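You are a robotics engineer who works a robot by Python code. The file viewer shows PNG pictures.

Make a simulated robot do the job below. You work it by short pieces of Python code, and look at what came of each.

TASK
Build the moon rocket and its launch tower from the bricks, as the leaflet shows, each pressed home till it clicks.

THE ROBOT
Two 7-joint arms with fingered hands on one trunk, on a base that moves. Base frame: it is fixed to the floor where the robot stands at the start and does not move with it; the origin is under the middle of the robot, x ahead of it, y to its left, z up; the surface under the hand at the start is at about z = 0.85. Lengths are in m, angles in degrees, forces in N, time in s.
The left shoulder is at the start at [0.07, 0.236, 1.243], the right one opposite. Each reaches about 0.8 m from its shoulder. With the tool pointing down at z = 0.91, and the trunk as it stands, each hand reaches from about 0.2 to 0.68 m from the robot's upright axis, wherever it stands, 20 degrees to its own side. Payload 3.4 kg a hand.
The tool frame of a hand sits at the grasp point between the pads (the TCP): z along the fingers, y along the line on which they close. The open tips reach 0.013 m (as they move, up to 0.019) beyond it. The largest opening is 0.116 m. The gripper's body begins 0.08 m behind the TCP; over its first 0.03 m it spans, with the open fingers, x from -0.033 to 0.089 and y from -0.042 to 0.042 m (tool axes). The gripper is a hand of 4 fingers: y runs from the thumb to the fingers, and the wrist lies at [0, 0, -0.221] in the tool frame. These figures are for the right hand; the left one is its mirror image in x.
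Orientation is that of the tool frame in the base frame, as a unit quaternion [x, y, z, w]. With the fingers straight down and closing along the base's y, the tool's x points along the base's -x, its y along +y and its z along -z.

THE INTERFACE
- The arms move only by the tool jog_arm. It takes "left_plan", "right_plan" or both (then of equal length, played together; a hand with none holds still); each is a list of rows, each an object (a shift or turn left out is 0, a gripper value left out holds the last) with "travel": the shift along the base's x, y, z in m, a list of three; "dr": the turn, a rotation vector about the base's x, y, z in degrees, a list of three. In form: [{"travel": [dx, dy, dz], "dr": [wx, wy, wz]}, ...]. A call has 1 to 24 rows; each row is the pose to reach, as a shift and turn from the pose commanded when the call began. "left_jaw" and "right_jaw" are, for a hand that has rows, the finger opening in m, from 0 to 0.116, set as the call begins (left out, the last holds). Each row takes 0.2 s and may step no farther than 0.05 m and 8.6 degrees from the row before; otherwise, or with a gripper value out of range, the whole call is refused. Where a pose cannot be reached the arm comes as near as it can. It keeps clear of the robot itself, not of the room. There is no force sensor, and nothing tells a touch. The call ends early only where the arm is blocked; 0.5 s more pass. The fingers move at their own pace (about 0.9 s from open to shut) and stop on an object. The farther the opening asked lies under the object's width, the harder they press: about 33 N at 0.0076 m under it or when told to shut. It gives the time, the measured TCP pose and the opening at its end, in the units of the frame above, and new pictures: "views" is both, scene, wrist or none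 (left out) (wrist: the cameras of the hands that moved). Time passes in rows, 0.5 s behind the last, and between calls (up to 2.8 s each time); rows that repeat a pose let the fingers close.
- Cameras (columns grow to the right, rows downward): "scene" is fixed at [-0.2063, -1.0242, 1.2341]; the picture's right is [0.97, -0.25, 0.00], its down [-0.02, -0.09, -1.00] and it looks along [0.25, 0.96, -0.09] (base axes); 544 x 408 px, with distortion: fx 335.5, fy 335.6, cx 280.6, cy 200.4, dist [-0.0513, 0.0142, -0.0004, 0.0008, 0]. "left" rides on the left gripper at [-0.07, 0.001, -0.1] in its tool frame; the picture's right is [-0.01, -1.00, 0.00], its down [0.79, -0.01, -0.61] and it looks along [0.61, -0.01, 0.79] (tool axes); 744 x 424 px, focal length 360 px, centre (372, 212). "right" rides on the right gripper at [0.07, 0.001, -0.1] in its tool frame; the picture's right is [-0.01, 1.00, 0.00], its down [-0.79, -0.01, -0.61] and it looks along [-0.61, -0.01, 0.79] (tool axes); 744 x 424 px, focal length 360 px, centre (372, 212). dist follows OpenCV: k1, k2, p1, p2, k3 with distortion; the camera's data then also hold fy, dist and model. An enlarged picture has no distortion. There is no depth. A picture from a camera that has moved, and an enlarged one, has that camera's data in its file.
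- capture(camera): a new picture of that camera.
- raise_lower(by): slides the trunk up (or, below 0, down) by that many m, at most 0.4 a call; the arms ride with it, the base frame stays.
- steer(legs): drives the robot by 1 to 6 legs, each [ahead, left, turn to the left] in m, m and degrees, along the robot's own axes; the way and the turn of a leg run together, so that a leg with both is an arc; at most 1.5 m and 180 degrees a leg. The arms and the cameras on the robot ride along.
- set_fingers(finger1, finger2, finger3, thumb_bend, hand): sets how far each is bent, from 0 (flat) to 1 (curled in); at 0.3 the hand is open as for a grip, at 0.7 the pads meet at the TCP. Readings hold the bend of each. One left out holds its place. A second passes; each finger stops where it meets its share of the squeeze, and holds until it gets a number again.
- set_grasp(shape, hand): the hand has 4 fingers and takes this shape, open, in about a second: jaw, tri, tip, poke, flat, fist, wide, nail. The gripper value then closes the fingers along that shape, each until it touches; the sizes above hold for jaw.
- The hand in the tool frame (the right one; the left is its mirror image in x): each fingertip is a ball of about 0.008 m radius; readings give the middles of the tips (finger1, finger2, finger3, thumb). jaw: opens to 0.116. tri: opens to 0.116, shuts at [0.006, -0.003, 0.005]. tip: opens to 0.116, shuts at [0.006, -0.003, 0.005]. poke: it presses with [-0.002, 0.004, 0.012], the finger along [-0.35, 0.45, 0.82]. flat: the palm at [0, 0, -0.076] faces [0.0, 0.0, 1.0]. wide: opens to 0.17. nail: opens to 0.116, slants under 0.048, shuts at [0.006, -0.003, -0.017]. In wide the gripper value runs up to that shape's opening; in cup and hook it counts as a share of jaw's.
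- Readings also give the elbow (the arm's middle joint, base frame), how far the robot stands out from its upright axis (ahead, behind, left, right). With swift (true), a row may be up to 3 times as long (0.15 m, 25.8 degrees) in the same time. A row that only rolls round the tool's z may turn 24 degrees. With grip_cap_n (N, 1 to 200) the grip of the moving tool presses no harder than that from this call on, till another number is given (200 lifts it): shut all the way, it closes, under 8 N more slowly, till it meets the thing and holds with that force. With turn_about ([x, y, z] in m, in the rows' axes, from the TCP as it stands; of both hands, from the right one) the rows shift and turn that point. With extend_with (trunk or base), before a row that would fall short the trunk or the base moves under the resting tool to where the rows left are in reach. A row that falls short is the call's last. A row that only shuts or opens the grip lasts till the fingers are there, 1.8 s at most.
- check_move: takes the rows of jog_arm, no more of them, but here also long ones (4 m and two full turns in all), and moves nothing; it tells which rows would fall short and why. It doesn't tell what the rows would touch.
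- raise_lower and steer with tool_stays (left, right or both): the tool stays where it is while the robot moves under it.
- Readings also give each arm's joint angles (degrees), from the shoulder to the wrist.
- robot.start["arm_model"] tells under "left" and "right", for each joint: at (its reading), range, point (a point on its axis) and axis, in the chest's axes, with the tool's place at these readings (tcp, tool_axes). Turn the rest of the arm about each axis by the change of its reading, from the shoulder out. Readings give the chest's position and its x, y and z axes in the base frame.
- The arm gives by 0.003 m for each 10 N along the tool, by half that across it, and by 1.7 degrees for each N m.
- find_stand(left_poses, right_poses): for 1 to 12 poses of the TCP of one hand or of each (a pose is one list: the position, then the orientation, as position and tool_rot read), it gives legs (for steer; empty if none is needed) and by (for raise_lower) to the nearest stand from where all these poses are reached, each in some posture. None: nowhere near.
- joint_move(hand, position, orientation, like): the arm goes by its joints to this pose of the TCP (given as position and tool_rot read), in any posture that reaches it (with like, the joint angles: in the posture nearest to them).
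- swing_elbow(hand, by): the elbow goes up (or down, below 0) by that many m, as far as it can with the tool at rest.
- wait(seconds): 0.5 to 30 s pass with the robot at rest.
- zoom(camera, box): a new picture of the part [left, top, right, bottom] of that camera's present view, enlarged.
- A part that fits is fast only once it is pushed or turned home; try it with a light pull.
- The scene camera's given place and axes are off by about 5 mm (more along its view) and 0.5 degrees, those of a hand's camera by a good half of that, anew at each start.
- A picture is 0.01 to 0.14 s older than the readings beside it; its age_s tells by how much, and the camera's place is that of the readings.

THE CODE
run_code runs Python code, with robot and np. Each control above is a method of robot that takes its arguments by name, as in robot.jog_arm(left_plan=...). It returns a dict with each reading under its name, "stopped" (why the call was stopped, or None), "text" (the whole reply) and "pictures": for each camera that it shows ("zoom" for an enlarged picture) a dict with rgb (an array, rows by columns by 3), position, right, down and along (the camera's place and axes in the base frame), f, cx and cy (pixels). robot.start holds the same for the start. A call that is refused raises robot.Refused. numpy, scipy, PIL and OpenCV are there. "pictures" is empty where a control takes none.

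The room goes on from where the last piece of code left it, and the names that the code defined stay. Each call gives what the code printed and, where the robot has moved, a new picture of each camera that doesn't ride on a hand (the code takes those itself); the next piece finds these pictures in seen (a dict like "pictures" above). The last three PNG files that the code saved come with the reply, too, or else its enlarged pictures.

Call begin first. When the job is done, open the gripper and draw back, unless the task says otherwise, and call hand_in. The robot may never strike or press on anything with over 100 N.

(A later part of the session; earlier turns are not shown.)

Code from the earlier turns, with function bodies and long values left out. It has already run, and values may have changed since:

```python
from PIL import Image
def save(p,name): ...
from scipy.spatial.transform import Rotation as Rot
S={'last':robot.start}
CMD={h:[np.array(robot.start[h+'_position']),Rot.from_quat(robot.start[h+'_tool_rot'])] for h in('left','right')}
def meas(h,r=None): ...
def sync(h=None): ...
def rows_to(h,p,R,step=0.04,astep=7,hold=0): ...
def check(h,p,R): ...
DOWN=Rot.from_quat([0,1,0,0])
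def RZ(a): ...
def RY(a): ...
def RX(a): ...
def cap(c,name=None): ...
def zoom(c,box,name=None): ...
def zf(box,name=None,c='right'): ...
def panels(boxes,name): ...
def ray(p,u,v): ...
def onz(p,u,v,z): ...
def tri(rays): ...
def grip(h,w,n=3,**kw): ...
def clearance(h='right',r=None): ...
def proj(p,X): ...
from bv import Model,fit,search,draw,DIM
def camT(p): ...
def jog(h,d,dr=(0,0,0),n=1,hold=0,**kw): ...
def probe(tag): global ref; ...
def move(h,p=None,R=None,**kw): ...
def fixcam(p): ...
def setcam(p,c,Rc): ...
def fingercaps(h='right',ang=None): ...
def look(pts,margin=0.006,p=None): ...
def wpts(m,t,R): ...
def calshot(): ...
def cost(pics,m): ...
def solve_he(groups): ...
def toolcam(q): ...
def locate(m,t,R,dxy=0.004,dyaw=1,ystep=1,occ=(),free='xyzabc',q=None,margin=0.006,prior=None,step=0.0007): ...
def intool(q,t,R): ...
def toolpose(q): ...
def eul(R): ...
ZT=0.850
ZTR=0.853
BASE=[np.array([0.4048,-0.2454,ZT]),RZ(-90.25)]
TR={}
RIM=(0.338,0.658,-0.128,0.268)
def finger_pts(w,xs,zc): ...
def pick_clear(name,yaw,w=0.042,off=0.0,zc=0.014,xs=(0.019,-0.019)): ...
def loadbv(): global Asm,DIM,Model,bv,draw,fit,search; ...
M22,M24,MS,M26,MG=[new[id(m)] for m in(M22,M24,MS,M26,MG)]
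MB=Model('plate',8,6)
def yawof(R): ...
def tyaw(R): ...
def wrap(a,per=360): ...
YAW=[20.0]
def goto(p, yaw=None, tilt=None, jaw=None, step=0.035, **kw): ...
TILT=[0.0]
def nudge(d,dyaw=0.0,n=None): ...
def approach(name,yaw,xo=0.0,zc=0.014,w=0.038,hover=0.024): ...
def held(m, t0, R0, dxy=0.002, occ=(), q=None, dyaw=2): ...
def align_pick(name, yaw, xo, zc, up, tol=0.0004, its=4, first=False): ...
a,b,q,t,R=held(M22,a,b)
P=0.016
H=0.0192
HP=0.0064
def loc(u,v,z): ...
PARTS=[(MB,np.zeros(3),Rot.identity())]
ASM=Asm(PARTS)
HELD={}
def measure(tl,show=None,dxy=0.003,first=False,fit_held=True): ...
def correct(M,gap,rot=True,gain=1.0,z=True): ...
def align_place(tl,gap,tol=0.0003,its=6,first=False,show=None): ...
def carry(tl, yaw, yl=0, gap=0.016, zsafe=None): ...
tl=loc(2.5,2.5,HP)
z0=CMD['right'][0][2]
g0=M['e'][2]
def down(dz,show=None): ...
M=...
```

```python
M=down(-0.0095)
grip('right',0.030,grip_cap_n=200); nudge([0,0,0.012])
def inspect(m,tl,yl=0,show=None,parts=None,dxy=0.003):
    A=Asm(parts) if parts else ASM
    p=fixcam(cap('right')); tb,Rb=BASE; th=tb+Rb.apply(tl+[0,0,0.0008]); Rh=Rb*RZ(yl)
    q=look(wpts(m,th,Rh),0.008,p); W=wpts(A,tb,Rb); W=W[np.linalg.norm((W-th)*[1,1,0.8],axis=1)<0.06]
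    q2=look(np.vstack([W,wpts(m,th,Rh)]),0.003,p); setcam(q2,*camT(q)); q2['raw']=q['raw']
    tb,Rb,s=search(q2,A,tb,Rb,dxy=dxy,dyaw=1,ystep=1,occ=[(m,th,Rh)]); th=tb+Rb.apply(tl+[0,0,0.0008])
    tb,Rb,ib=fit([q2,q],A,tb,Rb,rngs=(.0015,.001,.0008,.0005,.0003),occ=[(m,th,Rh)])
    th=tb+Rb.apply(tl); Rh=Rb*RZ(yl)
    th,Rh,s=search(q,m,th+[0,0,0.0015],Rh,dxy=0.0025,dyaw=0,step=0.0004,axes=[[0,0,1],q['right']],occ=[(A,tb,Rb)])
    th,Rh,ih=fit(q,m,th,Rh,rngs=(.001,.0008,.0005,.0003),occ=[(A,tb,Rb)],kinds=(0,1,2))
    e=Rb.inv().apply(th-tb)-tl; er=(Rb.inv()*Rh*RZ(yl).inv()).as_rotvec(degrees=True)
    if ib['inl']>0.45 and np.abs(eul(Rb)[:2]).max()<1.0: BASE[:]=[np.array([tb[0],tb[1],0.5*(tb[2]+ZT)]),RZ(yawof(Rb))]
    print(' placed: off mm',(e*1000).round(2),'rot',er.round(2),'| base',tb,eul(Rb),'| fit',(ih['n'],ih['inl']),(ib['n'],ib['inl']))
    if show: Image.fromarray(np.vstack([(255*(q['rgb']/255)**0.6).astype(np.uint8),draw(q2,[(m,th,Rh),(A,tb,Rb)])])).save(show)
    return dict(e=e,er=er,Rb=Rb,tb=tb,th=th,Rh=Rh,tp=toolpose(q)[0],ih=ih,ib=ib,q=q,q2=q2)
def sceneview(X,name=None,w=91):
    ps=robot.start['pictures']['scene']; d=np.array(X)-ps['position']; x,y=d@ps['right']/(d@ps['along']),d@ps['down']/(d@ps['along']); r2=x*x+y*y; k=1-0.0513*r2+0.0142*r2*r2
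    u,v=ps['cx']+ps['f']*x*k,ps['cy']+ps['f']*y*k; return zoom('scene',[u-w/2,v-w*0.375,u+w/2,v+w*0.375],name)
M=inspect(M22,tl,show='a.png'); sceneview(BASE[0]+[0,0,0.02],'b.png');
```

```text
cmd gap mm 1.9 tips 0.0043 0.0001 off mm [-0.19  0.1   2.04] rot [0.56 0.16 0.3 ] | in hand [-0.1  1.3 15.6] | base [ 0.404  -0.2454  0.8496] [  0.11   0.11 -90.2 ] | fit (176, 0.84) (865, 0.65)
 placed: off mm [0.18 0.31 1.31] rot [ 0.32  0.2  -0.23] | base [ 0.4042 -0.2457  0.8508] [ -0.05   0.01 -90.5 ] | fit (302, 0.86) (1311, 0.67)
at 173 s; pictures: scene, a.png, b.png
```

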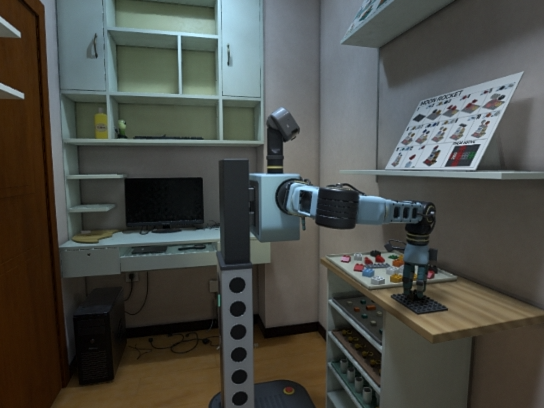

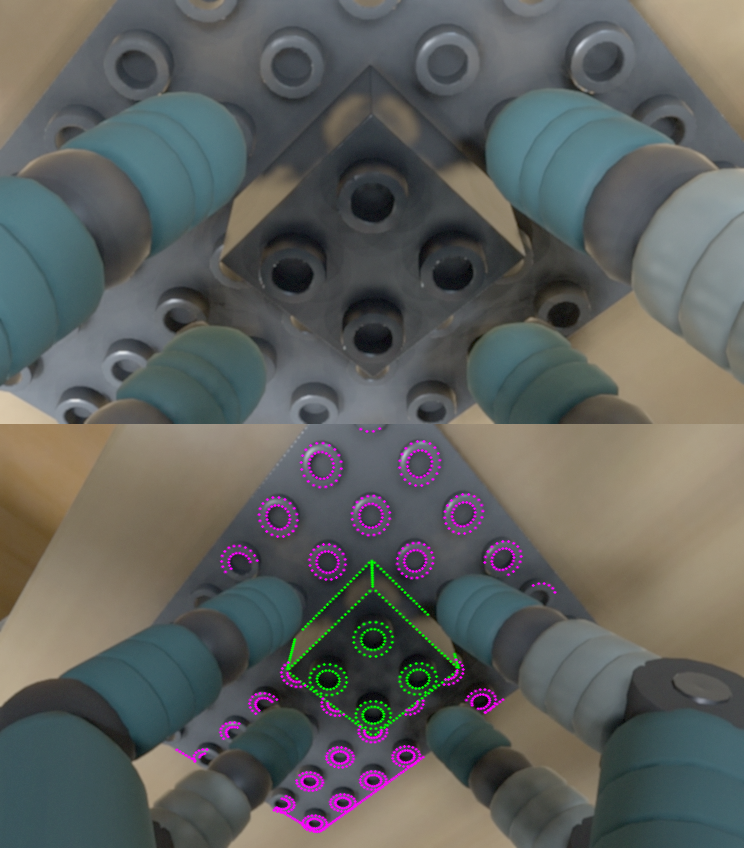

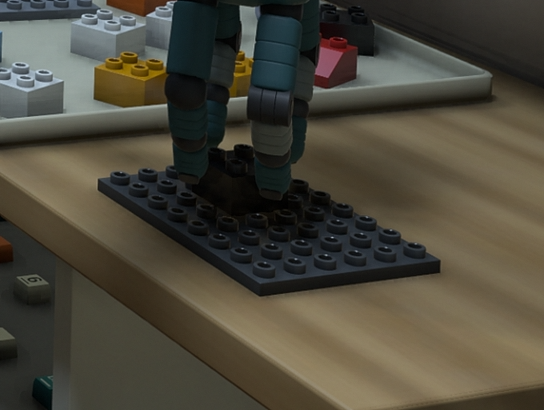

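```python
nudge([0,0,0.03])
r=robot.set_grasp(shape='poke',hand='right'); S['last']=r; print(r['right_fingertips'],r['right_bend'],r['right_grip_width'])
cap('right','a.png'); sceneview(meas('right')[0]+[0,0,0.01],'b.png',w=100);
```

```text
[[0.0195, 0.0122, -0.0172], [-0.0196, 0.0111, -0.0173], [-0.0191, -0.0119, -0.0185], [0.0029, 0.0023, 0.0062]] [0.73, 0.73, 0.73, 0.22] 0.0
at 176 s; pictures: scene, a.png, b.png
```

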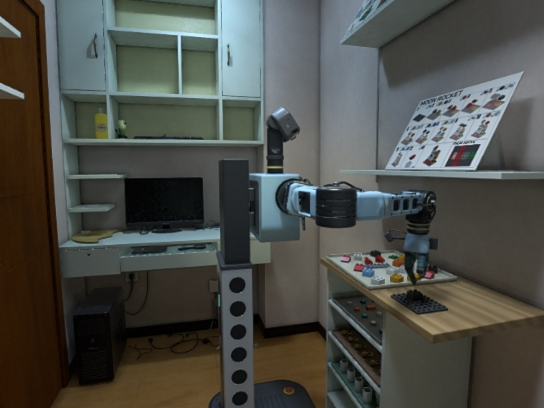

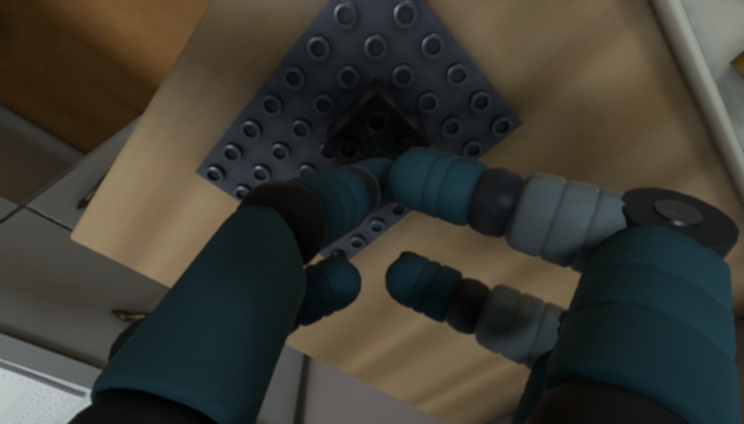

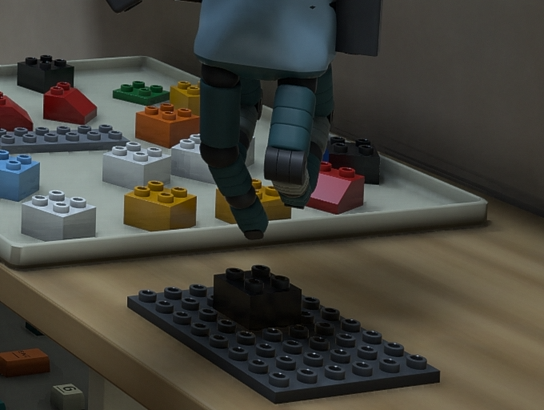

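```python
TIP=np.array([0.003,0.0025,0.006])
def basefit(occ=(),dxy=0.004,near=None):
    p=fixcam(cap('right')); tb,Rb=BASE; W=wpts(ASM,tb,Rb)
    if near is not None: W=W[np.linalg.norm((W-near)*[1,1,0.8],axis=1)<0.07]
    q=look(W,0.003,p)
    tb,Rb,s=search(q,ASM,tb,Rb,dxy=dxy,dyaw=1,ystep=1,occ=occ)
    tb,Rb,ib=fit(q,ASM,tb,Rb,rngs=(.0015,.001,.0008,.0005,.0003),occ=occ)
    return tb,Rb,ib,q
def tip_over(pl,occ=()):
    tb,Rb,ib,q=basefit(occ,near=BASE[0]+BASE[1].apply(pl)); tp,tR=toolpose(q)
    return Rb.inv().apply(tp+tR.apply(TIP)-tb)-pl,ib,Rb
pl=tl+[0,0,H+0.009]; occ=[(M22,BASE[0]+BASE[1].apply(tl),BASE[1])]
goto(BASE[0]+BASE[1].apply(pl)+[0,0,0.006]-CMD['right'][1].apply(TIP),step=0.01)
for i in range(3):
    e,ib,Rb=tip_over(pl,occ); print((e*1000).round(2),ib)
    if np.linalg.norm(e[:2])<0.0006: break
    nudge(-Rb.apply([e[0],e[1],0]))
z0=CMD['right'][0][2]; g0=e[2]; ims=[]
for g in (0.002,-0.002,-0.005,-0.008,-0.011):
    dz=g-(g0+CMD['right'][0][2]-z0); r=jog('right',[0,0,dz],n=2,hold=1)
    e,ib,Rb=tip_over(pl,occ); print(g,(e*1000).round(2),r['right_fingertips'][3],ib)
    ims.append(sceneview(BASE[0]+BASE[1].apply(pl)-[0,0,0.01])['rgb'][100:330,120:420])
Image.fromarray((255*(np.hstack(ims)/255)**0.6).astype(np.uint8)).save('a.png')
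```

```text
[1.64 0.45 6.67] {'n': 1426, 'inl': 0.56, 'rms': 0.097}
[0.73 0.39 5.99] {'n': 1357, 'inl': 0.55, 'rms': 0.099}
[-0.75 -0.32  6.56] {'n': 1441, 'inl': 0.55, 'rms': 0.101}
0.002 [ 0.06 -0.08  2.82] [0.001, 0.0011, 0.0064] {'n': 1367, 'inl': 0.55, 'rms': 0.1}
-0.002 [ 0.33 -0.44  2.17] [0.001, 0.0011, 0.0064] {'n': 1399, 'inl': 0.56, 'rms': 0.098}
-0.005 [ 0.34 -0.56  0.15] [0.0011, 0.0012, 0.0045] {'n': 1355, 'inl': 0.55, 'rms': 0.1}
-0.008 [ 0.33 -0.92  0.19] [0.0011, 0.0012, 0.0045] {'n': 1348, 'inl': 0.56, 'rms': 0.101}
-0.011 [ 0.32 -1.15  0.16] [0.0013, 0.0021, 0.0053] {'n': 1363, 'inl': 0.55, 'rms': 0.102}
at 184 s; pictures: scene, a.png
```

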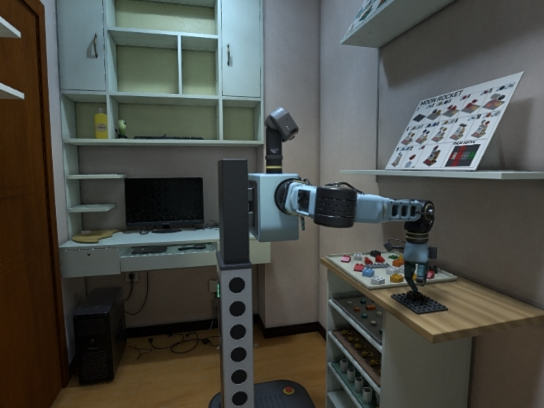

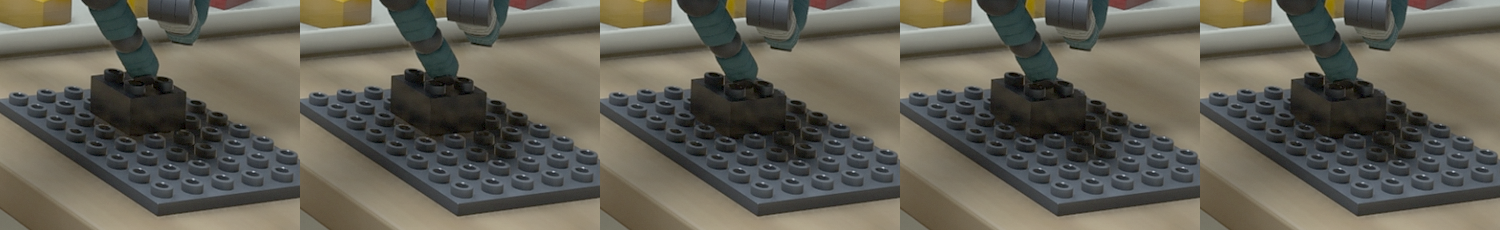

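```python
nudge([0,0,0.035])
r=robot.set_grasp(shape='jaw',hand='right'); S['last']=r
M=inspect(M22,tl,show='a.png')
nudge([0,0,-0.008]); M=inspect(M22,tl)
```

```text
placed: off mm [ 0.42  0.28 -0.5 ] rot [ 0.43 -0.19  0.2 ] | base [ 0.4002 -0.2494  0.8498] [ -0.02  -0.17 -90.25] | fit (312, 0.78) (2786, 0.75)
 placed: off mm [ 0.42  0.43 -0.49] rot [ 0.32 -0.38  0.02] | base [ 0.3994 -0.2478  0.8497] [  0.09  -0.01 -90.08] | fit (312, 0.79) (2893, 0.81)
at 187 s; pictures: scene, a.png
```

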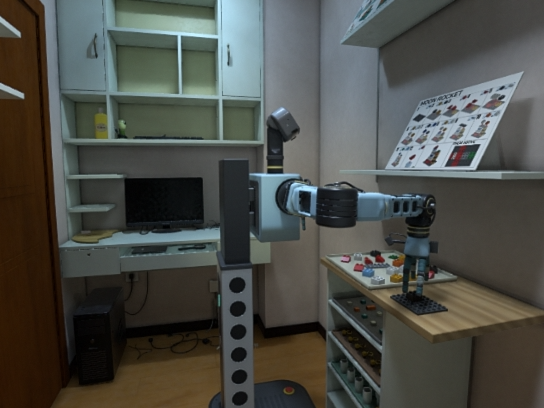

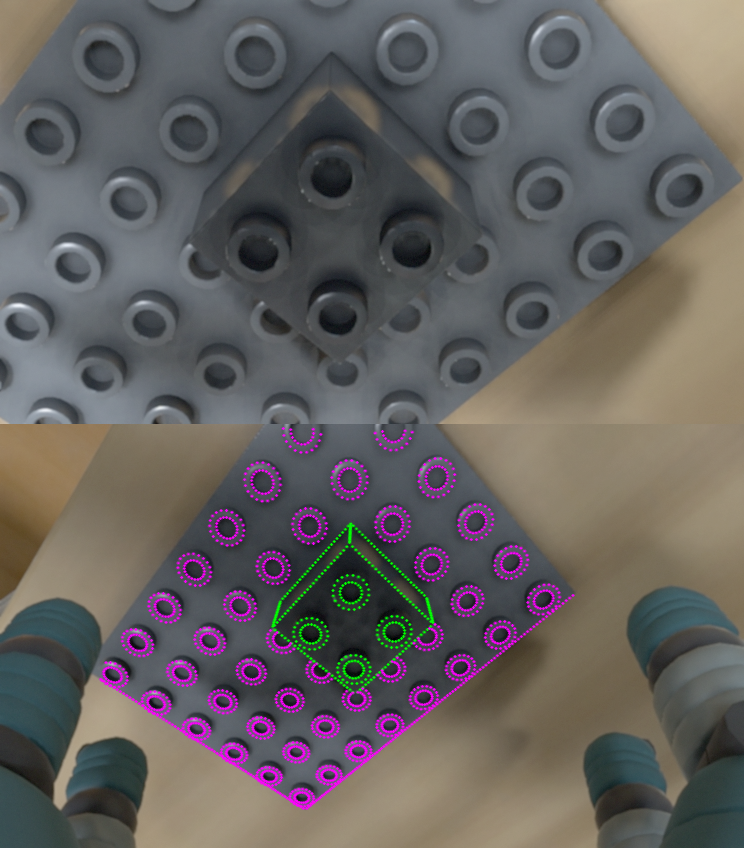

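```python
def commit(tl,yl=0):
    global ASM
    PARTS.append((HELD['m'],np.array(tl),RZ(yl))); ASM=Asm(PARTS)
commit(tl)
def gapz(M,m,tl,yl=0,A=None):
    # height over the seat with the piece held square on its studs in the fit
    A=A or ASM; tb,Rb=M['tb'],M['Rb']; out=[]
    for g in (0,0.001,0.002,0.003):
        t,R,inf=fit(M['q'],m,tb+Rb.apply(tl+[0,0,g]),Rb*RZ(yl),free='z',rngs=(.0008,.0005,.0003),occ=[(A,tb,Rb)],kinds=(0,1,2))
        out.append((inf['inl'],round(float((Rb.inv().apply(t-tb)-tl)[2]*1000),2)))
    return max(out)[::-1]
print('black gap',gapz(M,M22,tl,A=Asm(PARTS[:1])))
def leave_site():
    top=ZT+max(t[2]+m_.h for m_,t,R in PARTS)+0.0045; p=CMD['right'][0].copy(); zs=max(p[2],top+0.03,0.915)
    goto([p[0],p[1],zs],step=0.015); goto([0.40,-0.08,zs])
    if zs>0.93: goto([0.40,-0.06,0.92])
def pick(name,yaw,xo=0.0,zc=0.0145,w=0.024,capn=6,shut=0.0,show='a.png'):
    m=TR[name][0]
    approach(name,yaw,xo=xo,zc=zc,w=w); nudge([0,0,-0.024])
    q,t,R=align_pick(name,YAW[0],xo,zc,0,its=3,tol=0.0005); a,b=intool(q,t,R)
    r=grip('right',shut,n=4,grip_cap_n=capn); print(r['right_grip_width'],r['right_fingertips'])
    nudge([0,0,0.012]); a,b,q,t,R=held(m,a-[0,0,0.0008],b,dxy=0.003,dyaw=3); print(' lifted to',t)
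    if show: draw(q,[(m,t,R)],show)
    HELD.clear(); HELD.update(m=m,t=a,R=b,name=name)
    if t[2]>ZTR+0.007: TR.pop(name)
    else: raise RuntimeError('not lifted')
leave_site(); pick('yellowC',-19.2,show='b.png')
tl=loc(6.5,2.5,HP); carry(tl,-45)
M=align_place(tl,0.016,tol=0.0008,first=True,its=2); correct(M,0.0062)
M=align_place(tl,0.0062,show='a.png')
```

```text
black gap (0.33, 0.76)
 pick yellowC d mm [-2.29 -0.12  0.19] dyaw 0.44 {'n': 264, 'inl': 0.88, 'rms': 0.09, 's': 0.694}
 pick yellowC d mm [-0.58  0.88  0.27] dyaw -0.12 {'n': 285, 'inl': 0.81, 'rms': 0.093, 's': 0.695}
 pick yellowC d mm [0.05 0.02 0.16] dyaw 0.0 {'n': 278, 'inl': 0.85, 'rms': 0.092, 's': 0.702}
 pick yellowC d mm [0.77 0.28 0.02] dyaw -0.6 {'n': 318, 'inl': 0.76, 'rms': 0.089, 's': 0.713}
 pick yellowC d mm [ 0.13 -0.43  0.52] dyaw 0.14 {'n': 322, 'inl': 0.8, 'rms': 0.093, 's': 0.714}
0.0 [[0.0188, 0.008, 0.0045], [-0.0197, 0.007, 0.0049], [-0.0198, -0.0072, 0.0043], [0.0199, -0.0058, 0.0043]]
 held: tool mm [ 0.5   0.99 18.45] rot [ 0.19 -1.   43.77] {'n': 179, 'inl': 0.91, 'rms': 0.082, 's': 0.699}
 lifted to [ 0.448  -0.077   0.8658]
hand yaw -43.8 [74.4, 101.2, -80.3, 111.2, 90.6, -83.6, -36.0]
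 off mm [ 0.48 -0.95 15.87] rot [ 0.9   0.38 -0.11] | in hand [ 0.8  1.1 18.1] | base [ 0.4013 -0.249   0.85  ] [  0.05  -0.12 -90.1 ] | fit (180, 0.9) (996, 0.81)
 off mm [ 0.07 -0.27 16.18] rot [0.67 0.42 0.15] | in hand [ 0.8  1.2 18. ] | base [ 0.4012 -0.2479  0.8502] [ -0.13  -0.09 -90.12] | fit (180, 0.9) (1052, 0.8)
 off mm [0.39 0.67 6.31] rot [-0.11 -0.09  0.14] | in hand [ 0.9  1.2 18. ] | base [ 0.3995 -0.2488  0.8496] [ -0.04  -0.09 -90.23] | fit (177, 0.87) (964, 0.81)
 off mm [0.27 0.25 6.04] rot [-0.38 -0.06  0.02] | in hand [ 1.   1.1 17.9] | base [ 0.3997 -0.2488  0.8498] [ -0.07  -0.13 -90.24] | fit (175, 0.88) (941, 0.8)
 off mm [-0.76 -0.3   6.3 ] rot [-0.15 -0.24  0.12] | in hand [ 0.8  1.1 18. ] | base [ 0.3997 -0.2488  0.8508] [ -0.11  -0.2  -90.22] | fit (174, 0.9) (945, 0.81)
 off mm [0.34 0.11 5.82] rot [-0.23 -0.29  0.  ] | in hand [ 0.8  1.1 18. ] | base [ 0.4002 -0.2479  0.8504] [ -0.12  -0.15 -90.16] | fit (187, 0.88) (932, 0.81)
 off mm [ 0.28 -0.08  6.34] rot [-0.38 -0.35 -0.02] | in hand [ 0.8  1.  18.1] | base [ 0.4002 -0.2479  0.8503] [ -0.1   -0.11 -90.14] | fit (188, 0.88) (947, 0.81)
at 208 s; pictures: scene, b.png, a.png
```

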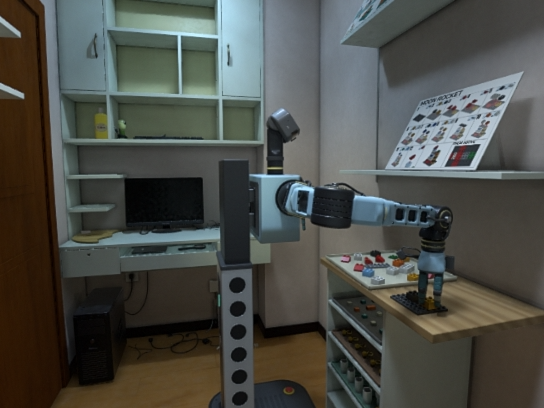

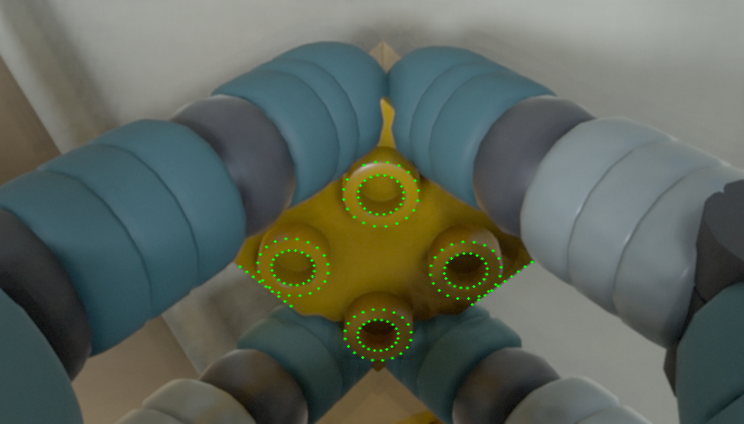

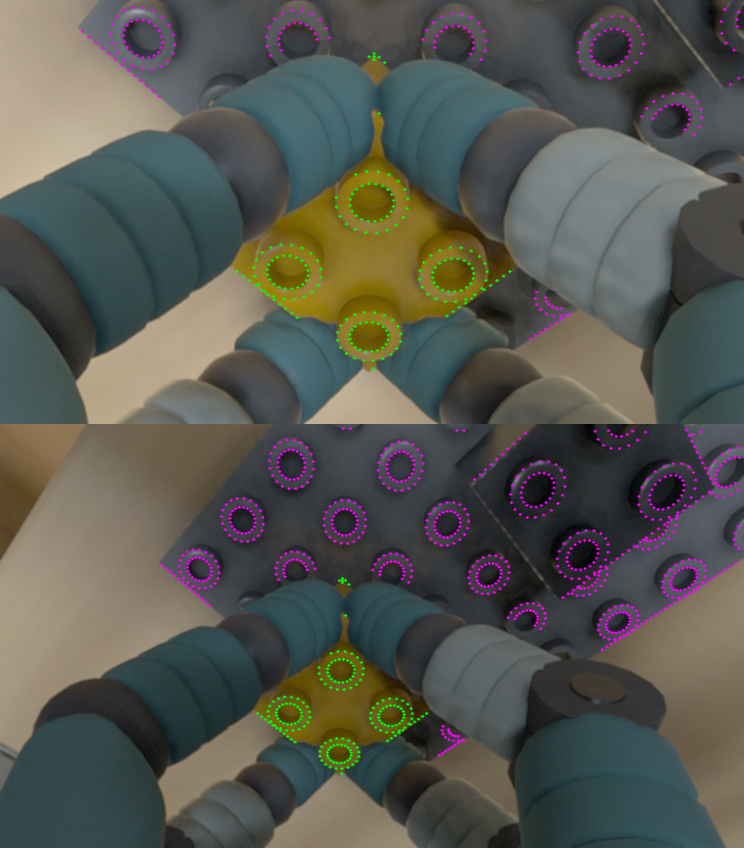

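```python
def gripdown(M,gaps=(0.003,0.0,-0.003,-0.006,-0.008),show='a.png'):
    global z0,g0
    z0=CMD['right'][0][2]; g0=M['e'][2]
    for g in gaps:
        M=down((g0+CMD['right'][0][2]-z0)-g,show)
        if g==gaps[0] and np.linalg.norm(M['e'][:2])>0.0009: raise RuntimeError('off the studs')
    return M
M=gripdown(M)
```

```text
cmd gap mm 3.0 tips 0.0045 0.0 off mm [-0.11  0.07  3.73] rot [ 0.2  -0.48  0.05] | in hand [ 0.4  1.2 18.4] | base [ 0.4    -0.2481  0.85  ] [ -0.11  -0.15 -90.13] | fit (182, 0.88) (933, 0.81)
cmd gap mm 0.0 tips 0.0043 0.0 off mm [ 0.02 -0.13  3.2 ] rot [-0.09 -0.94 -0.14] | in hand [ 0.4  0.9 18.2] | base [ 0.3989 -0.2483  0.8503] [ -0.08  -0.11 -90.24] | fit (170, 0.88) (951, 0.81)
cmd gap mm -3.0 tips 0.0043 0.0 off mm [-0.48 -0.5   1.89] rot [-0.38 -0.36  0.14] | in hand [ 1.   0.9 17.6] | base [ 0.4002 -0.2481  0.8493] [ -0.03  -0.17 -90.25] | fit (180, 0.86) (919, 0.8)
cmd gap mm -6.0 tips 0.0043 0.0 off mm [-0.61 -0.39  0.69] rot [0.02 0.28 0.18] | in hand [ 1.   1.1 17.6] | base [ 0.4004 -0.2482  0.8495] [  0.01  -0.02 -90.2 ] | fit (169, 0.89) (894, 0.79)
cmd gap mm -8.0 tips 0.0043 0.0 off mm [-0.75 -0.55  0.84] rot [-0.11  0.53  0.24] | in hand [ 1.2  1.  17.4] | base [ 0.4004 -0.2482  0.8494] [  0.02  -0.02 -90.19] | fit (168, 0.88) (891, 0.8)
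at 211 s; pictures: scene, a.png
```

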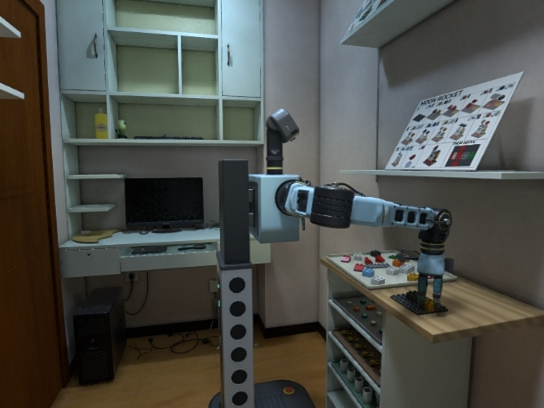

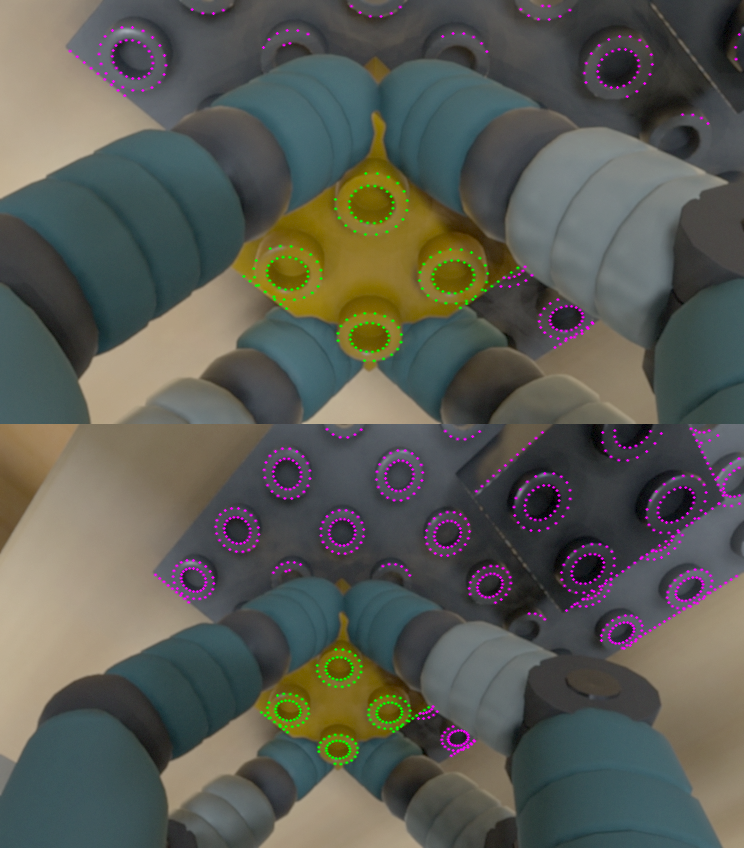

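```python
def release(w=0.030,up=0.014):
    g=g0+CMD['right'][0][2]-z0
    jog('right',[0,0,-g-0.0005],n=4,hold=1); grip('right',w,grip_cap_n=200); nudge([0,0,up],n=4)
release()
M=inspect(M22,tl,show='a.png'); print(gapz(M,M22,tl))
sceneview(BASE[0]+BASE[1].apply(tl),'b.png');
```

```text
placed: off mm [ 1.11  3.71 -1.42] rot [ 2.05 -4.8  -0.93] | base [ 0.4039 -0.2457  0.8485] [  0.02  -1.72 -90.77] | fit (276, 0.42) (1138, 0.26)
(1.57, 0.29)
at 215 s; pictures: scene, a.png, b.png
```

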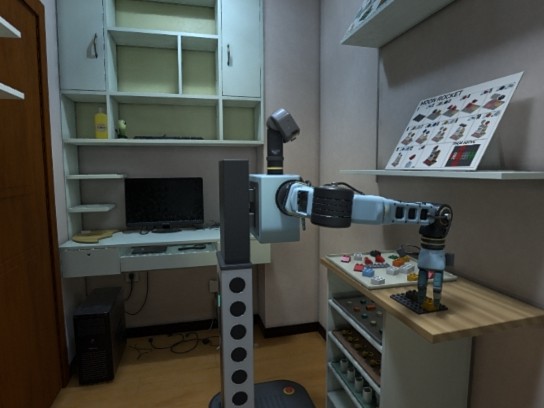

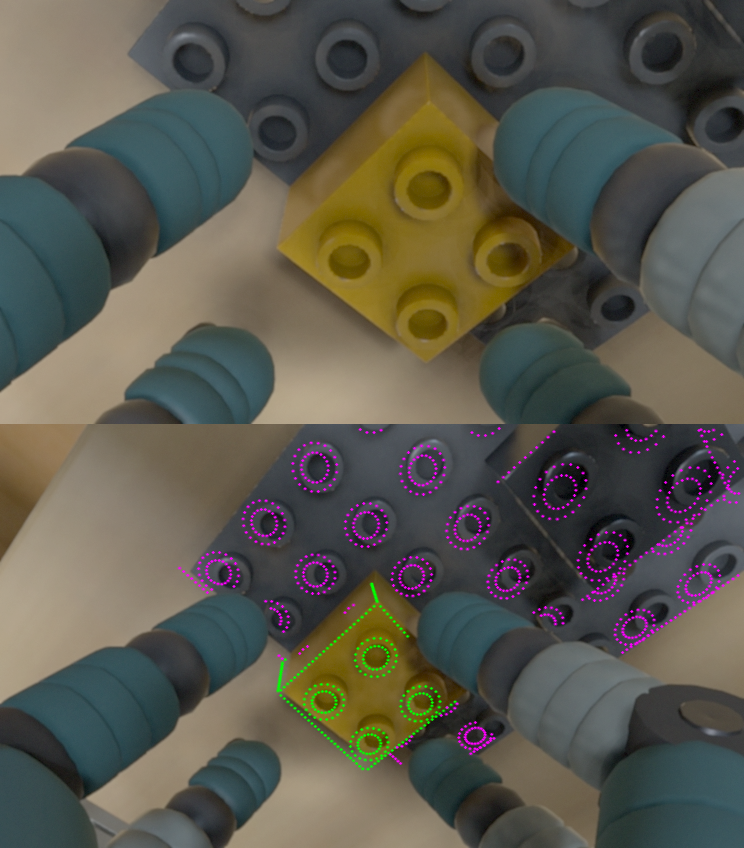

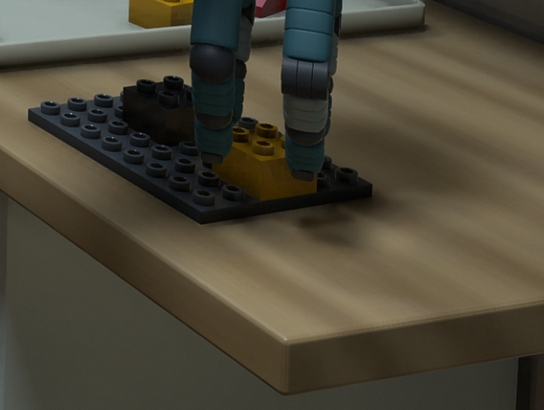

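```python
nudge([0,0,0.012]); grip('right',0.09)
def refind(dxy=0.012,dyaw=6,A=None,show=None):
    A=A or ASM; p=fixcam(cap('right')); tb,Rb=BASE; q=look(wpts(A,tb,Rb),0.012,p)
    tb,Rb,s=search(q,A,tb,Rb,dxy=dxy,dyaw=dyaw,ystep=1,step=0.001)
    tb,Rb,ib=fit(q,A,tb,Rb,rngs=(.002,.0015,.001,.0008,.0005,.0003)); print(' base',tb,eul(Rb),s,ib)
    if show: draw(q,[(A,tb,Rb)],show)
    if ib['inl']>0.45: BASE[:]=[np.array([tb[0],tb[1],0.5*(tb[2]+ZT)]),RZ(yawof(Rb))]
    else: draw(q,[(A,tb,Rb)],'c.png'); raise RuntimeError('base lost')
refind(A=Asm(PARTS+[(M22,tl,RZ(0))]),show='b.png')
M=inspect(M22,tl,show='a.png'); print(gapz(M,M22,tl))
```

```text
base [ 0.4044 -0.2429  0.8511] [  0.02  -0.23 -87.74] 0.57 {'n': 1478, 'inl': 0.71, 'rms': 0.101}
 placed: off mm [ 0.34  0.71 -0.47] rot [ 1.05 -0.68 -0.16] | base [ 0.4043 -0.2429  0.8513] [ -0.05  -0.14 -87.76] | fit (312, 0.83) (1646, 0.84)
(0.05, 0.78)
at 217 s; pictures: scene, b.png, a.png
```

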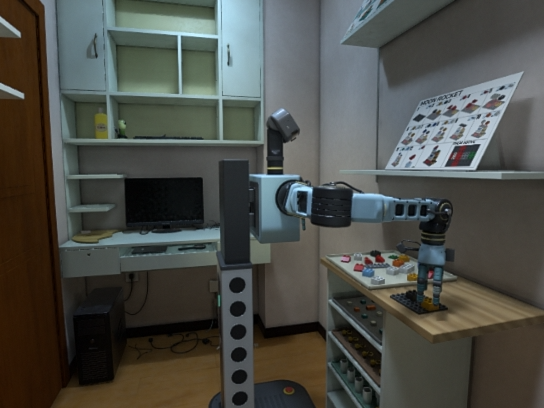

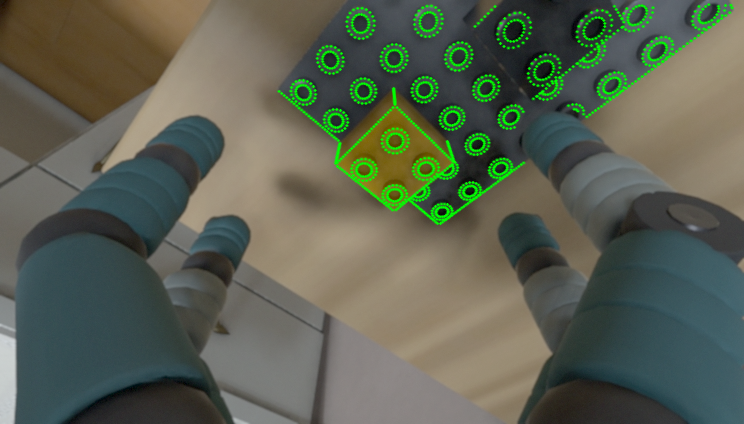

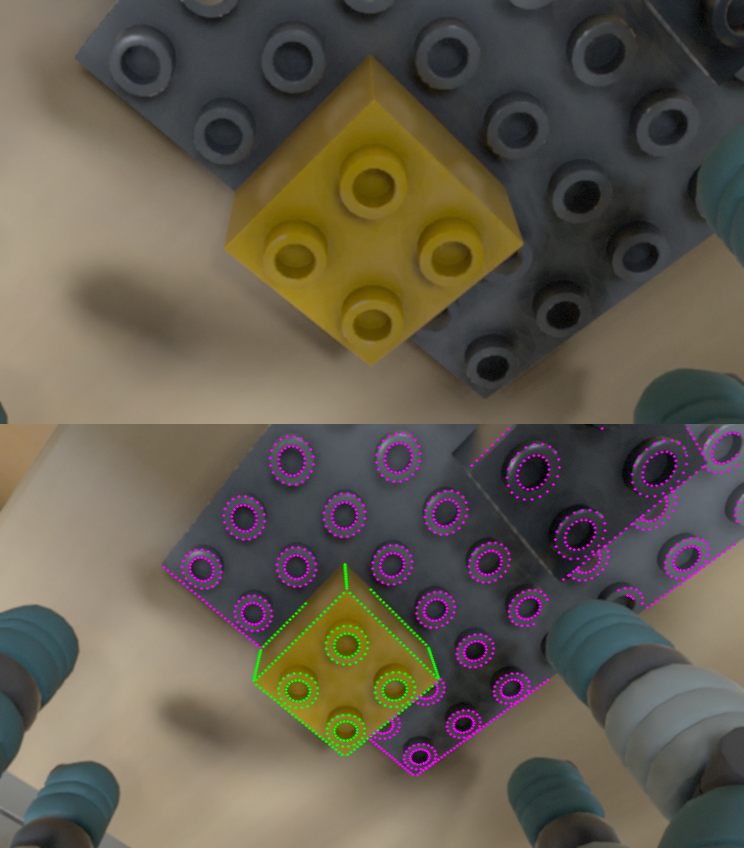

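```python
commit(tl); leave_site()
goto([0.43,-0.08,0.92],22)
def fing(**kw):
    r=robot.set_fingers(hand='right',**kw); S['last']=r; print(kw,r['right_grip_width'],r['right_bend'],r['right_fingertips']); return r
fing(finger1=0,thumb_bend=0,finger2=0.57,finger3=0.57)
ims=[cap('right')['rgb']]; sceneview(meas('right')[0]+[0,0,0.02],'b.png',w=120)
fing(finger2=0.6,finger3=0.6)
fing(finger2=0.56,finger3=0.56)
Image.fromarray(np.vstack(ims)).save('a.png')
```

```text
{'finger1': 0, 'thumb_bend': 0, 'finger2': 0.57, 'finger3': 0.57} 0.1669 [0.03, 0.56, 0.56, 0.0] [[0.0193, 0.0896, -0.0084], [-0.019, 0.0288, 0.0046], [-0.0187, -0.0278, 0.0042], [0.0188, -0.0919, -0.011]]
{'finger2': 0.6, 'finger3': 0.6} 0.1692 [0.0, 0.6, 0.6, 0.0] [[0.0192, 0.0918, -0.0114], [-0.0189, 0.0233, 0.0056], [-0.0194, -0.0235, 0.0049], [0.0188, -0.0919, -0.011]]
{'finger2': 0.56, 'finger3': 0.56} 0.1692 [0.0, 0.56, 0.56, 0.0] [[0.0192, 0.0918, -0.0114], [-0.0186, 0.028, 0.0045], [-0.0192, -0.028, 0.0055], [0.0188, -0.0919, -0.011]]
at 226 s; pictures: scene, b.png, a.png
```

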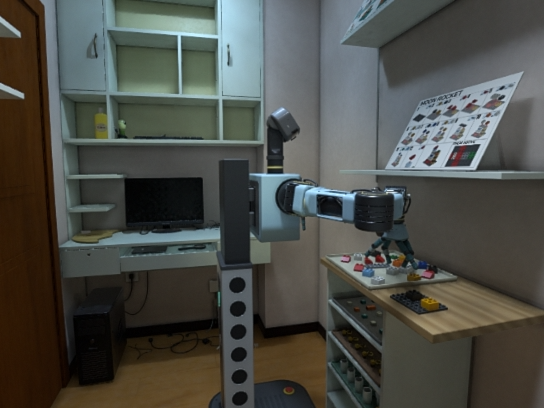

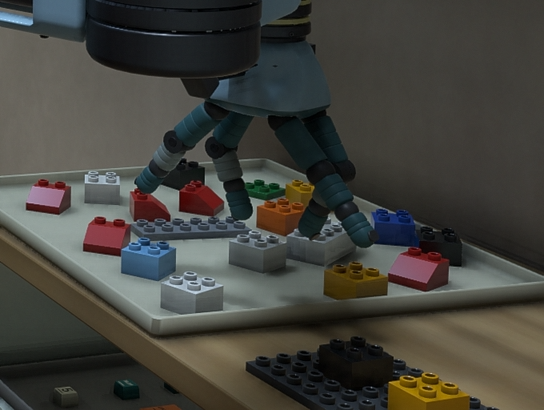

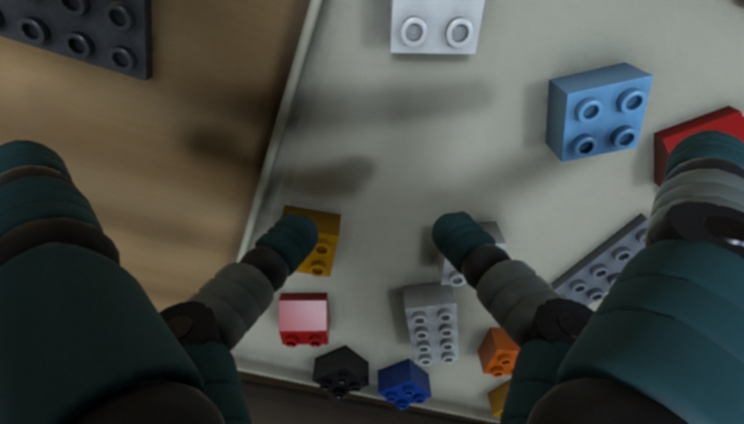

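```python
def pinch_clear(name,yaw,xo=-0.019,w=0.038,zc=0.0135,tilt=0.0,skip=()):
    m,t,R=TR[name]; Rt=RZ(yaw)*RY(tilt)*DOWN; tcp=t+[0,0,zc]-Rt.apply([xo,0,0.005]); F=[]
    for s in(1,-1):
        for k in np.linspace(0,0.03,7):
            F.append((-0.019,s*(w/2+0.008+0.47*k),0.005-k,0.008+0.08*k,0)); F.append((0.019,s*(0.092-0.8*k),-0.011-k,0.008+0.08*k,1))
    F=np.array(F); W=Rt.apply(F[:,:3])+tcp; D=[];N=[]
    for k,(m2,t2,R2) in TR.items():
        if k==name or k in skip: continue
        l=R2.inv().apply(W-t2); D.append(np.linalg.norm(np.maximum(np.c_[abs(l[:,0])-m2.a,abs(l[:,1])-m2.b,l[:,2]-m2.h-0.0045],0),axis=1)-F[:,3]); N.append(k)
    e=abs(np.min([W[:,0]-RIM[0],RIM[1]-W[:,0],W[:,1]-RIM[2],RIM[3]-W[:,1]],0))-0.004
    D.append(np.hypot(np.maximum(e,0),np.maximum(W[:,2]-0.866,0))-F[:,3]); N.append('rim'); D=np.array(D)
    return [(round(float(D[:,F[:,4]==j].min()*1000),1),N[D[:,F[:,4]==j].min(1).argmin()]) for j in(0,1)]
for k,y,xo in[('red1',22,-0.016),('red2',-49,-0.022),('red5',47,-0.016),('red3',-22,-0.022),('red4',43,-0.016)]:
    print(k,pinch_clear(k,y,xo),pinch_clear(k,y,xo,tilt=8))
fing(finger2=0.565,finger3=0.565)
def approach(name,yaw,xo=0.0,zc=0.014,w=0.038,hover=0.024):
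    m,t,R=TR[name]; Rt=RZ(yaw)*RY(TILT[0])*DOWN; p=t+[0,0,zc+hover]-Rt.apply([xo,0,0.005])
    goto([p[0],p[1],max(0.908,p[2])],yaw,jaw=w); goto(p)
    return align_pick(name,yaw,xo,zc,hover,tol=0.0006,its=3,first=True)
goto([0.46,-0.08,0.91],22,tilt=8)
q,t,R=approach('red1',22,xo=-0.016,zc=0.0135,w=None); ims=[draw(q,[(MS,t,R)])]; print(clearance())
nudge([0,0,-0.024]); q,t,R=align_pick('red1',YAW[0],-0.016,0.0135,0,tol=0.0005,its=3); ims.append(draw(q,[(MS,t,R)]))
Image.fromarray(np.vstack(ims)).save('a.png'); cap('right','b.png');
```

```text
red1 [(16.8, 'rim'), (2.6, 'white24')] [(17.0, 'rim'), (4.3, 'white24')]
red2 [(7.8, 'red3'), (-2.2, 'blackA')] [(9.7, 'red3'), (3.4, 'blackA')]
red5 [(17.8, 'rim'), (16.5, 'lblue')] [(18.5, 'rim'), (19.4, 'lblue')]
red3 [(3.6, 'gray26'), (-2.2, 'red5')] [(3.7, 'gray26'), (3.4, 'red5')]
red4 [(23.3, 'whiteB'), (10.6, 'gray26')] [(22.2, 'whiteB'), (15.3, 'gray26')]
{'finger2': 0.565, 'finger3': 0.565} 0.1692 [0.0, 0.56, 0.56, 0.0] [[0.0192, 0.0918, -0.0114], [-0.0186, 0.028, 0.0045], [-0.0192, -0.028, 0.0055], [0.0188, -0.0919, -0.011]]
 pick red1 d mm [-3.71  0.44  0.12] dyaw -0.21 {'n': 252, 'inl': 0.88, 'rms': 0.086, 's': 0.759}
 pick red1 d mm [-0.49  0.12  0.63] dyaw -0.22 {'n': 252, 'inl': 0.9, 'rms': 0.092, 's': 0.75}
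0.037
 pick red1 d mm [-0.02  0.05  0.31] dyaw -0.28 {'n': 244, 'inl': 0.89, 'rms': 0.079, 's': 0.745}
at 232 s; pictures: scene, a.png, b.png
```

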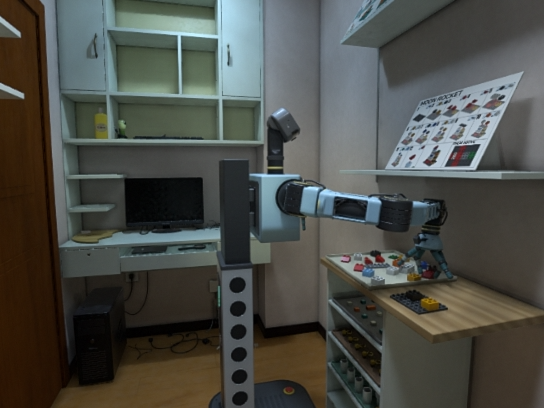

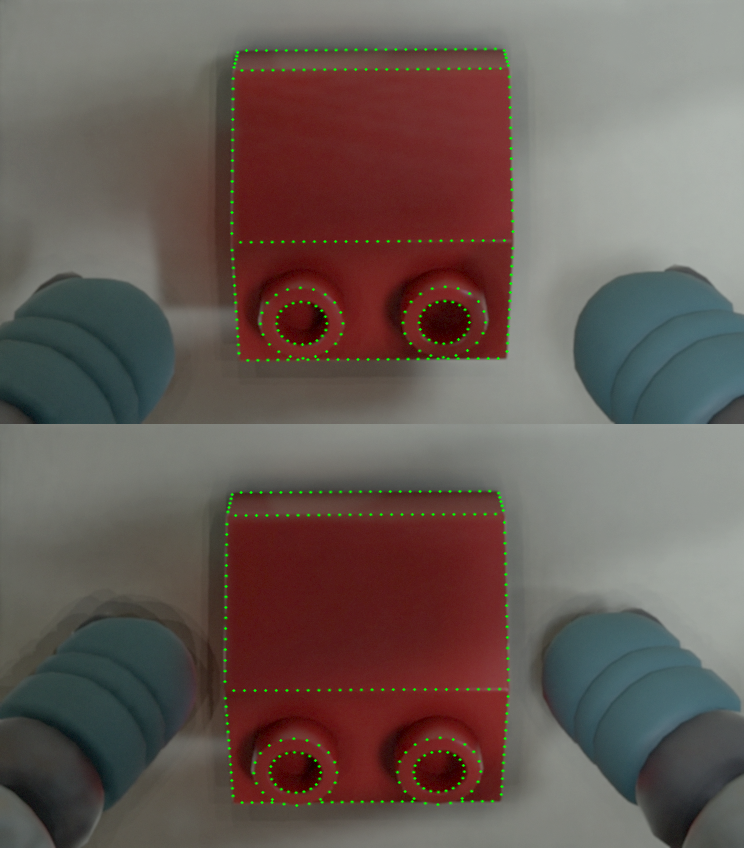

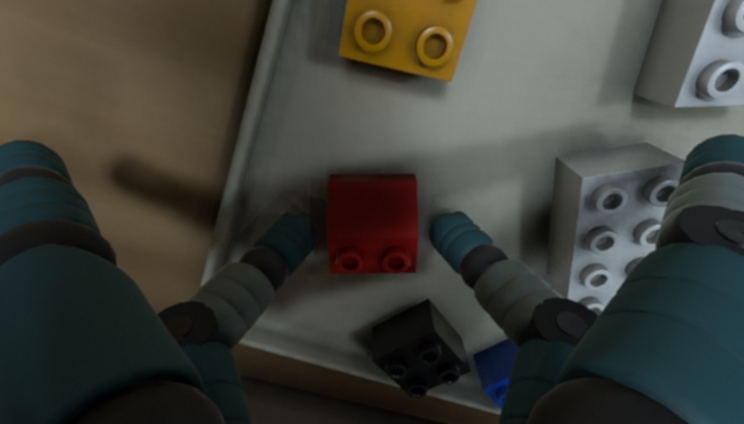

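```python
def held(m,t0,R0,dxy=0.002,occ=(),q=None,dyaw=2):
    p=fixcam(cap('right')); tp,tR=toolpose(p); t=tp+tR.apply(t0); R=tR*R0
    q=look(wpts(m,t,R),0.006,p)
    t,R,inf,q=locate(m,t,R,dxy=dxy,dyaw=dyaw,ystep=1,q=q,occ=occ,step=0.0005)
    a,b=intool(q,t,R); print(' held: tool mm',(a*1000).round(2),'rot',eul(RY(TILT[0])*DOWN*b),inf); return a,b,q,t,R
a,b=intool(q,t,R); print(a*1000)
fing(finger2=0.61,finger3=0.61); a,b,q,t,R=held(MS,a,b)
fing(finger2=0.63,finger3=0.63); a,b,q,t,R=held(MS,a,b)
nudge([0,0,0.008]); a,b,q,t,R=held(MS,a,b); print(t,S['last']['right_fingertips']); draw(q,[(MS,t,R)],'a.png');
```

```text
[-17.782   -0.0802  18.1164]
{'finger2': 0.61, 'finger3': 0.61} 0.1693 [0.0, 0.6, 0.6, 0.0] [[0.0192, 0.0918, -0.0114], [-0.0182, 0.0221, 0.0054], [-0.0195, -0.0239, 0.005], [0.0188, -0.0919, -0.011]]
 held: tool mm [-17.67   0.04  18.45] rot [  0.37  -0.02 179.67] {'n': 232, 'inl': 0.89, 'rms': 0.082, 's': 0.726}
{'finger2': 0.63, 'finger3': 0.63} 0.1693 [0.0, 0.61, 0.61, 0.0] [[0.0192, 0.0918, -0.0114], [-0.0187, 0.0211, 0.0046], [-0.0187, -0.0212, 0.0047], [0.0188, -0.0919, -0.011]]
 held: tool mm [-17.96   0.02  19.21] rot [  0.36   0.5  179.64] {'n': 212, 'inl': 0.92, 'rms': 0.08, 's': 0.726}
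 held: tool mm [-15.47  -1.12  20.69] rot [ -0.16   1.02 179.87] {'n': 210, 'inl': 0.67, 'rms': 0.075, 's': 0.411}
[ 0.5728 -0.0744  0.8617] [[0.0192, 0.0918, -0.0114], [-0.0191, 0.0191, 0.005], [-0.0188, -0.0189, 0.0054], [0.0188, -0.0919, -0.011]]
at 235 s; pictures: scene, a.png
```

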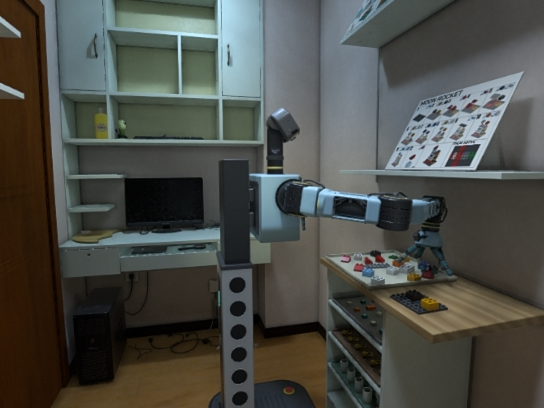

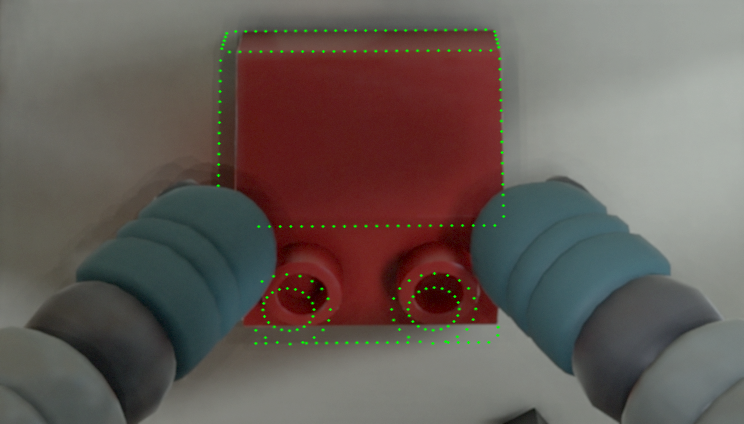

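```python
fing(finger2=0.56,finger3=0.56)
q,t,R=align_pick('red1',YAW[0],-0.014,0.0100,0.008,tol=0.0005,its=2)
nudge([0,0,-0.008]); q,t,R=align_pick('red1',YAW[0],-0.014,0.0100,0,tol=0.0005,its=3)
a,b=intool(q,t,R); print(a*1000); ims=[]
for bd in (0.60,0.61,0.62):
    fing(finger2=bd,finger3=bd); r=robot.wait(seconds=1); S['last']=r; print(r['right_bend'],r['right_fingertips'][1:3]); a,b,q,t,R=held(MS,a,b)
ims.append(draw(q,[(MS,t,R)]))
nudge([0,0,0.003]); a,b,q,t,R=held(MS,a,b); print(t,S['last']['right_fingertips']); ims.append(draw(q,[(MS,t,R)])); Image.fromarray(np.vstack(ims)).save('a.png')
```

```text
{'finger2': 0.56, 'finger3': 0.56} 0.1692 [0.0, 0.56, 0.56, 0.0] [[0.0192, 0.0918, -0.0114], [-0.0183, 0.0279, 0.0053], [-0.0193, -0.0274, 0.0052], [0.0188, -0.0919, -0.011]]
 pick red1 d mm [ 2.11  0.86 -3.29] dyaw -0.23 {'n': 244, 'inl': 0.88, 'rms': 0.085, 's': 0.75}
 pick red1 d mm [-0.32 -0.11  0.36] dyaw 0.3 {'n': 244, 'inl': 0.86, 'rms': 0.082, 's': 0.761}
 pick red1 d mm [ 0.16  0.32 -0.23] dyaw 0.28 {'n': 244, 'inl': 0.9, 'rms': 0.084, 's': 0.748}
[-15.6644   0.2434  15.1125]
{'finger2': 0.6, 'finger3': 0.6} 0.1692 [0.0, 0.6, 0.6, 0.0] [[0.0192, 0.0918, -0.0114], [-0.0187, 0.0237, 0.0047], [-0.019, -0.0229, 0.0055], [0.0188, -0.0919, -0.011]]
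[0.0, 0.6, 0.6, 0.0] [[-0.0187, 0.0237, 0.0047], [-0.019, -0.0229, 0.0055]]
 held: tool mm [-15.3    0.09  14.97] rot [   0.36    0.06 -179.83] {'n': 244, 'inl': 0.85, 'rms': 0.08, 's': 0.732}
{'finger2': 0.61, 'finger3': 0.61} 0.1692 [0.0, 0.6, 0.6, 0.0] [[0.0192, 0.0918, -0.0114], [-0.0187, 0.0237, 0.0047], [-0.019, -0.0221, 0.0046], [0.0188, -0.0919, -0.011]]
[0.0, 0.6, 0.6, 0.0] [[-0.0187, 0.0237, 0.0047], [-0.019, -0.0221, 0.0046]]
 held: tool mm [-15.38   0.54  15.12] rot [   0.23   -0.21 -179.66] {'n': 244, 'inl': 0.81, 'rms': 0.08, 's': 0.74}
{'finger2': 0.62, 'finger3': 0.62} 0.1692 [0.0, 0.61, 0.6, 0.0] [[0.0192, 0.0918, -0.0114], [-0.0186, 0.021, 0.0052], [-0.019, -0.0221, 0.0046], [0.0188, -0.0919, -0.011]]
[0.0, 0.61, 0.6, 0.0] [[-0.0186, 0.021, 0.0052], [-0.019, -0.0221, 0.0046]]
 held: tool mm [-15.4    0.29  15.42] rot [   0.24   -0.18 -179.71] {'n': 236, 'inl': 0.85, 'rms': 0.08, 's': 0.728}
 held: tool mm [-15.57   0.29  18.14] rot [   0.42   -0.   -179.98] {'n': 226, 'inl': 0.81, 'rms': 0.076, 's': 0.586}
[ 0.5758 -0.0718  0.8544] [[0.0192, 0.0918, -0.0114], [-0.0186, 0.021, 0.0052], [-0.019, -0.0221, 0.0046], [0.0188, -0.0919, -0.011]]
at 244 s; pictures: scene, a.png
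```

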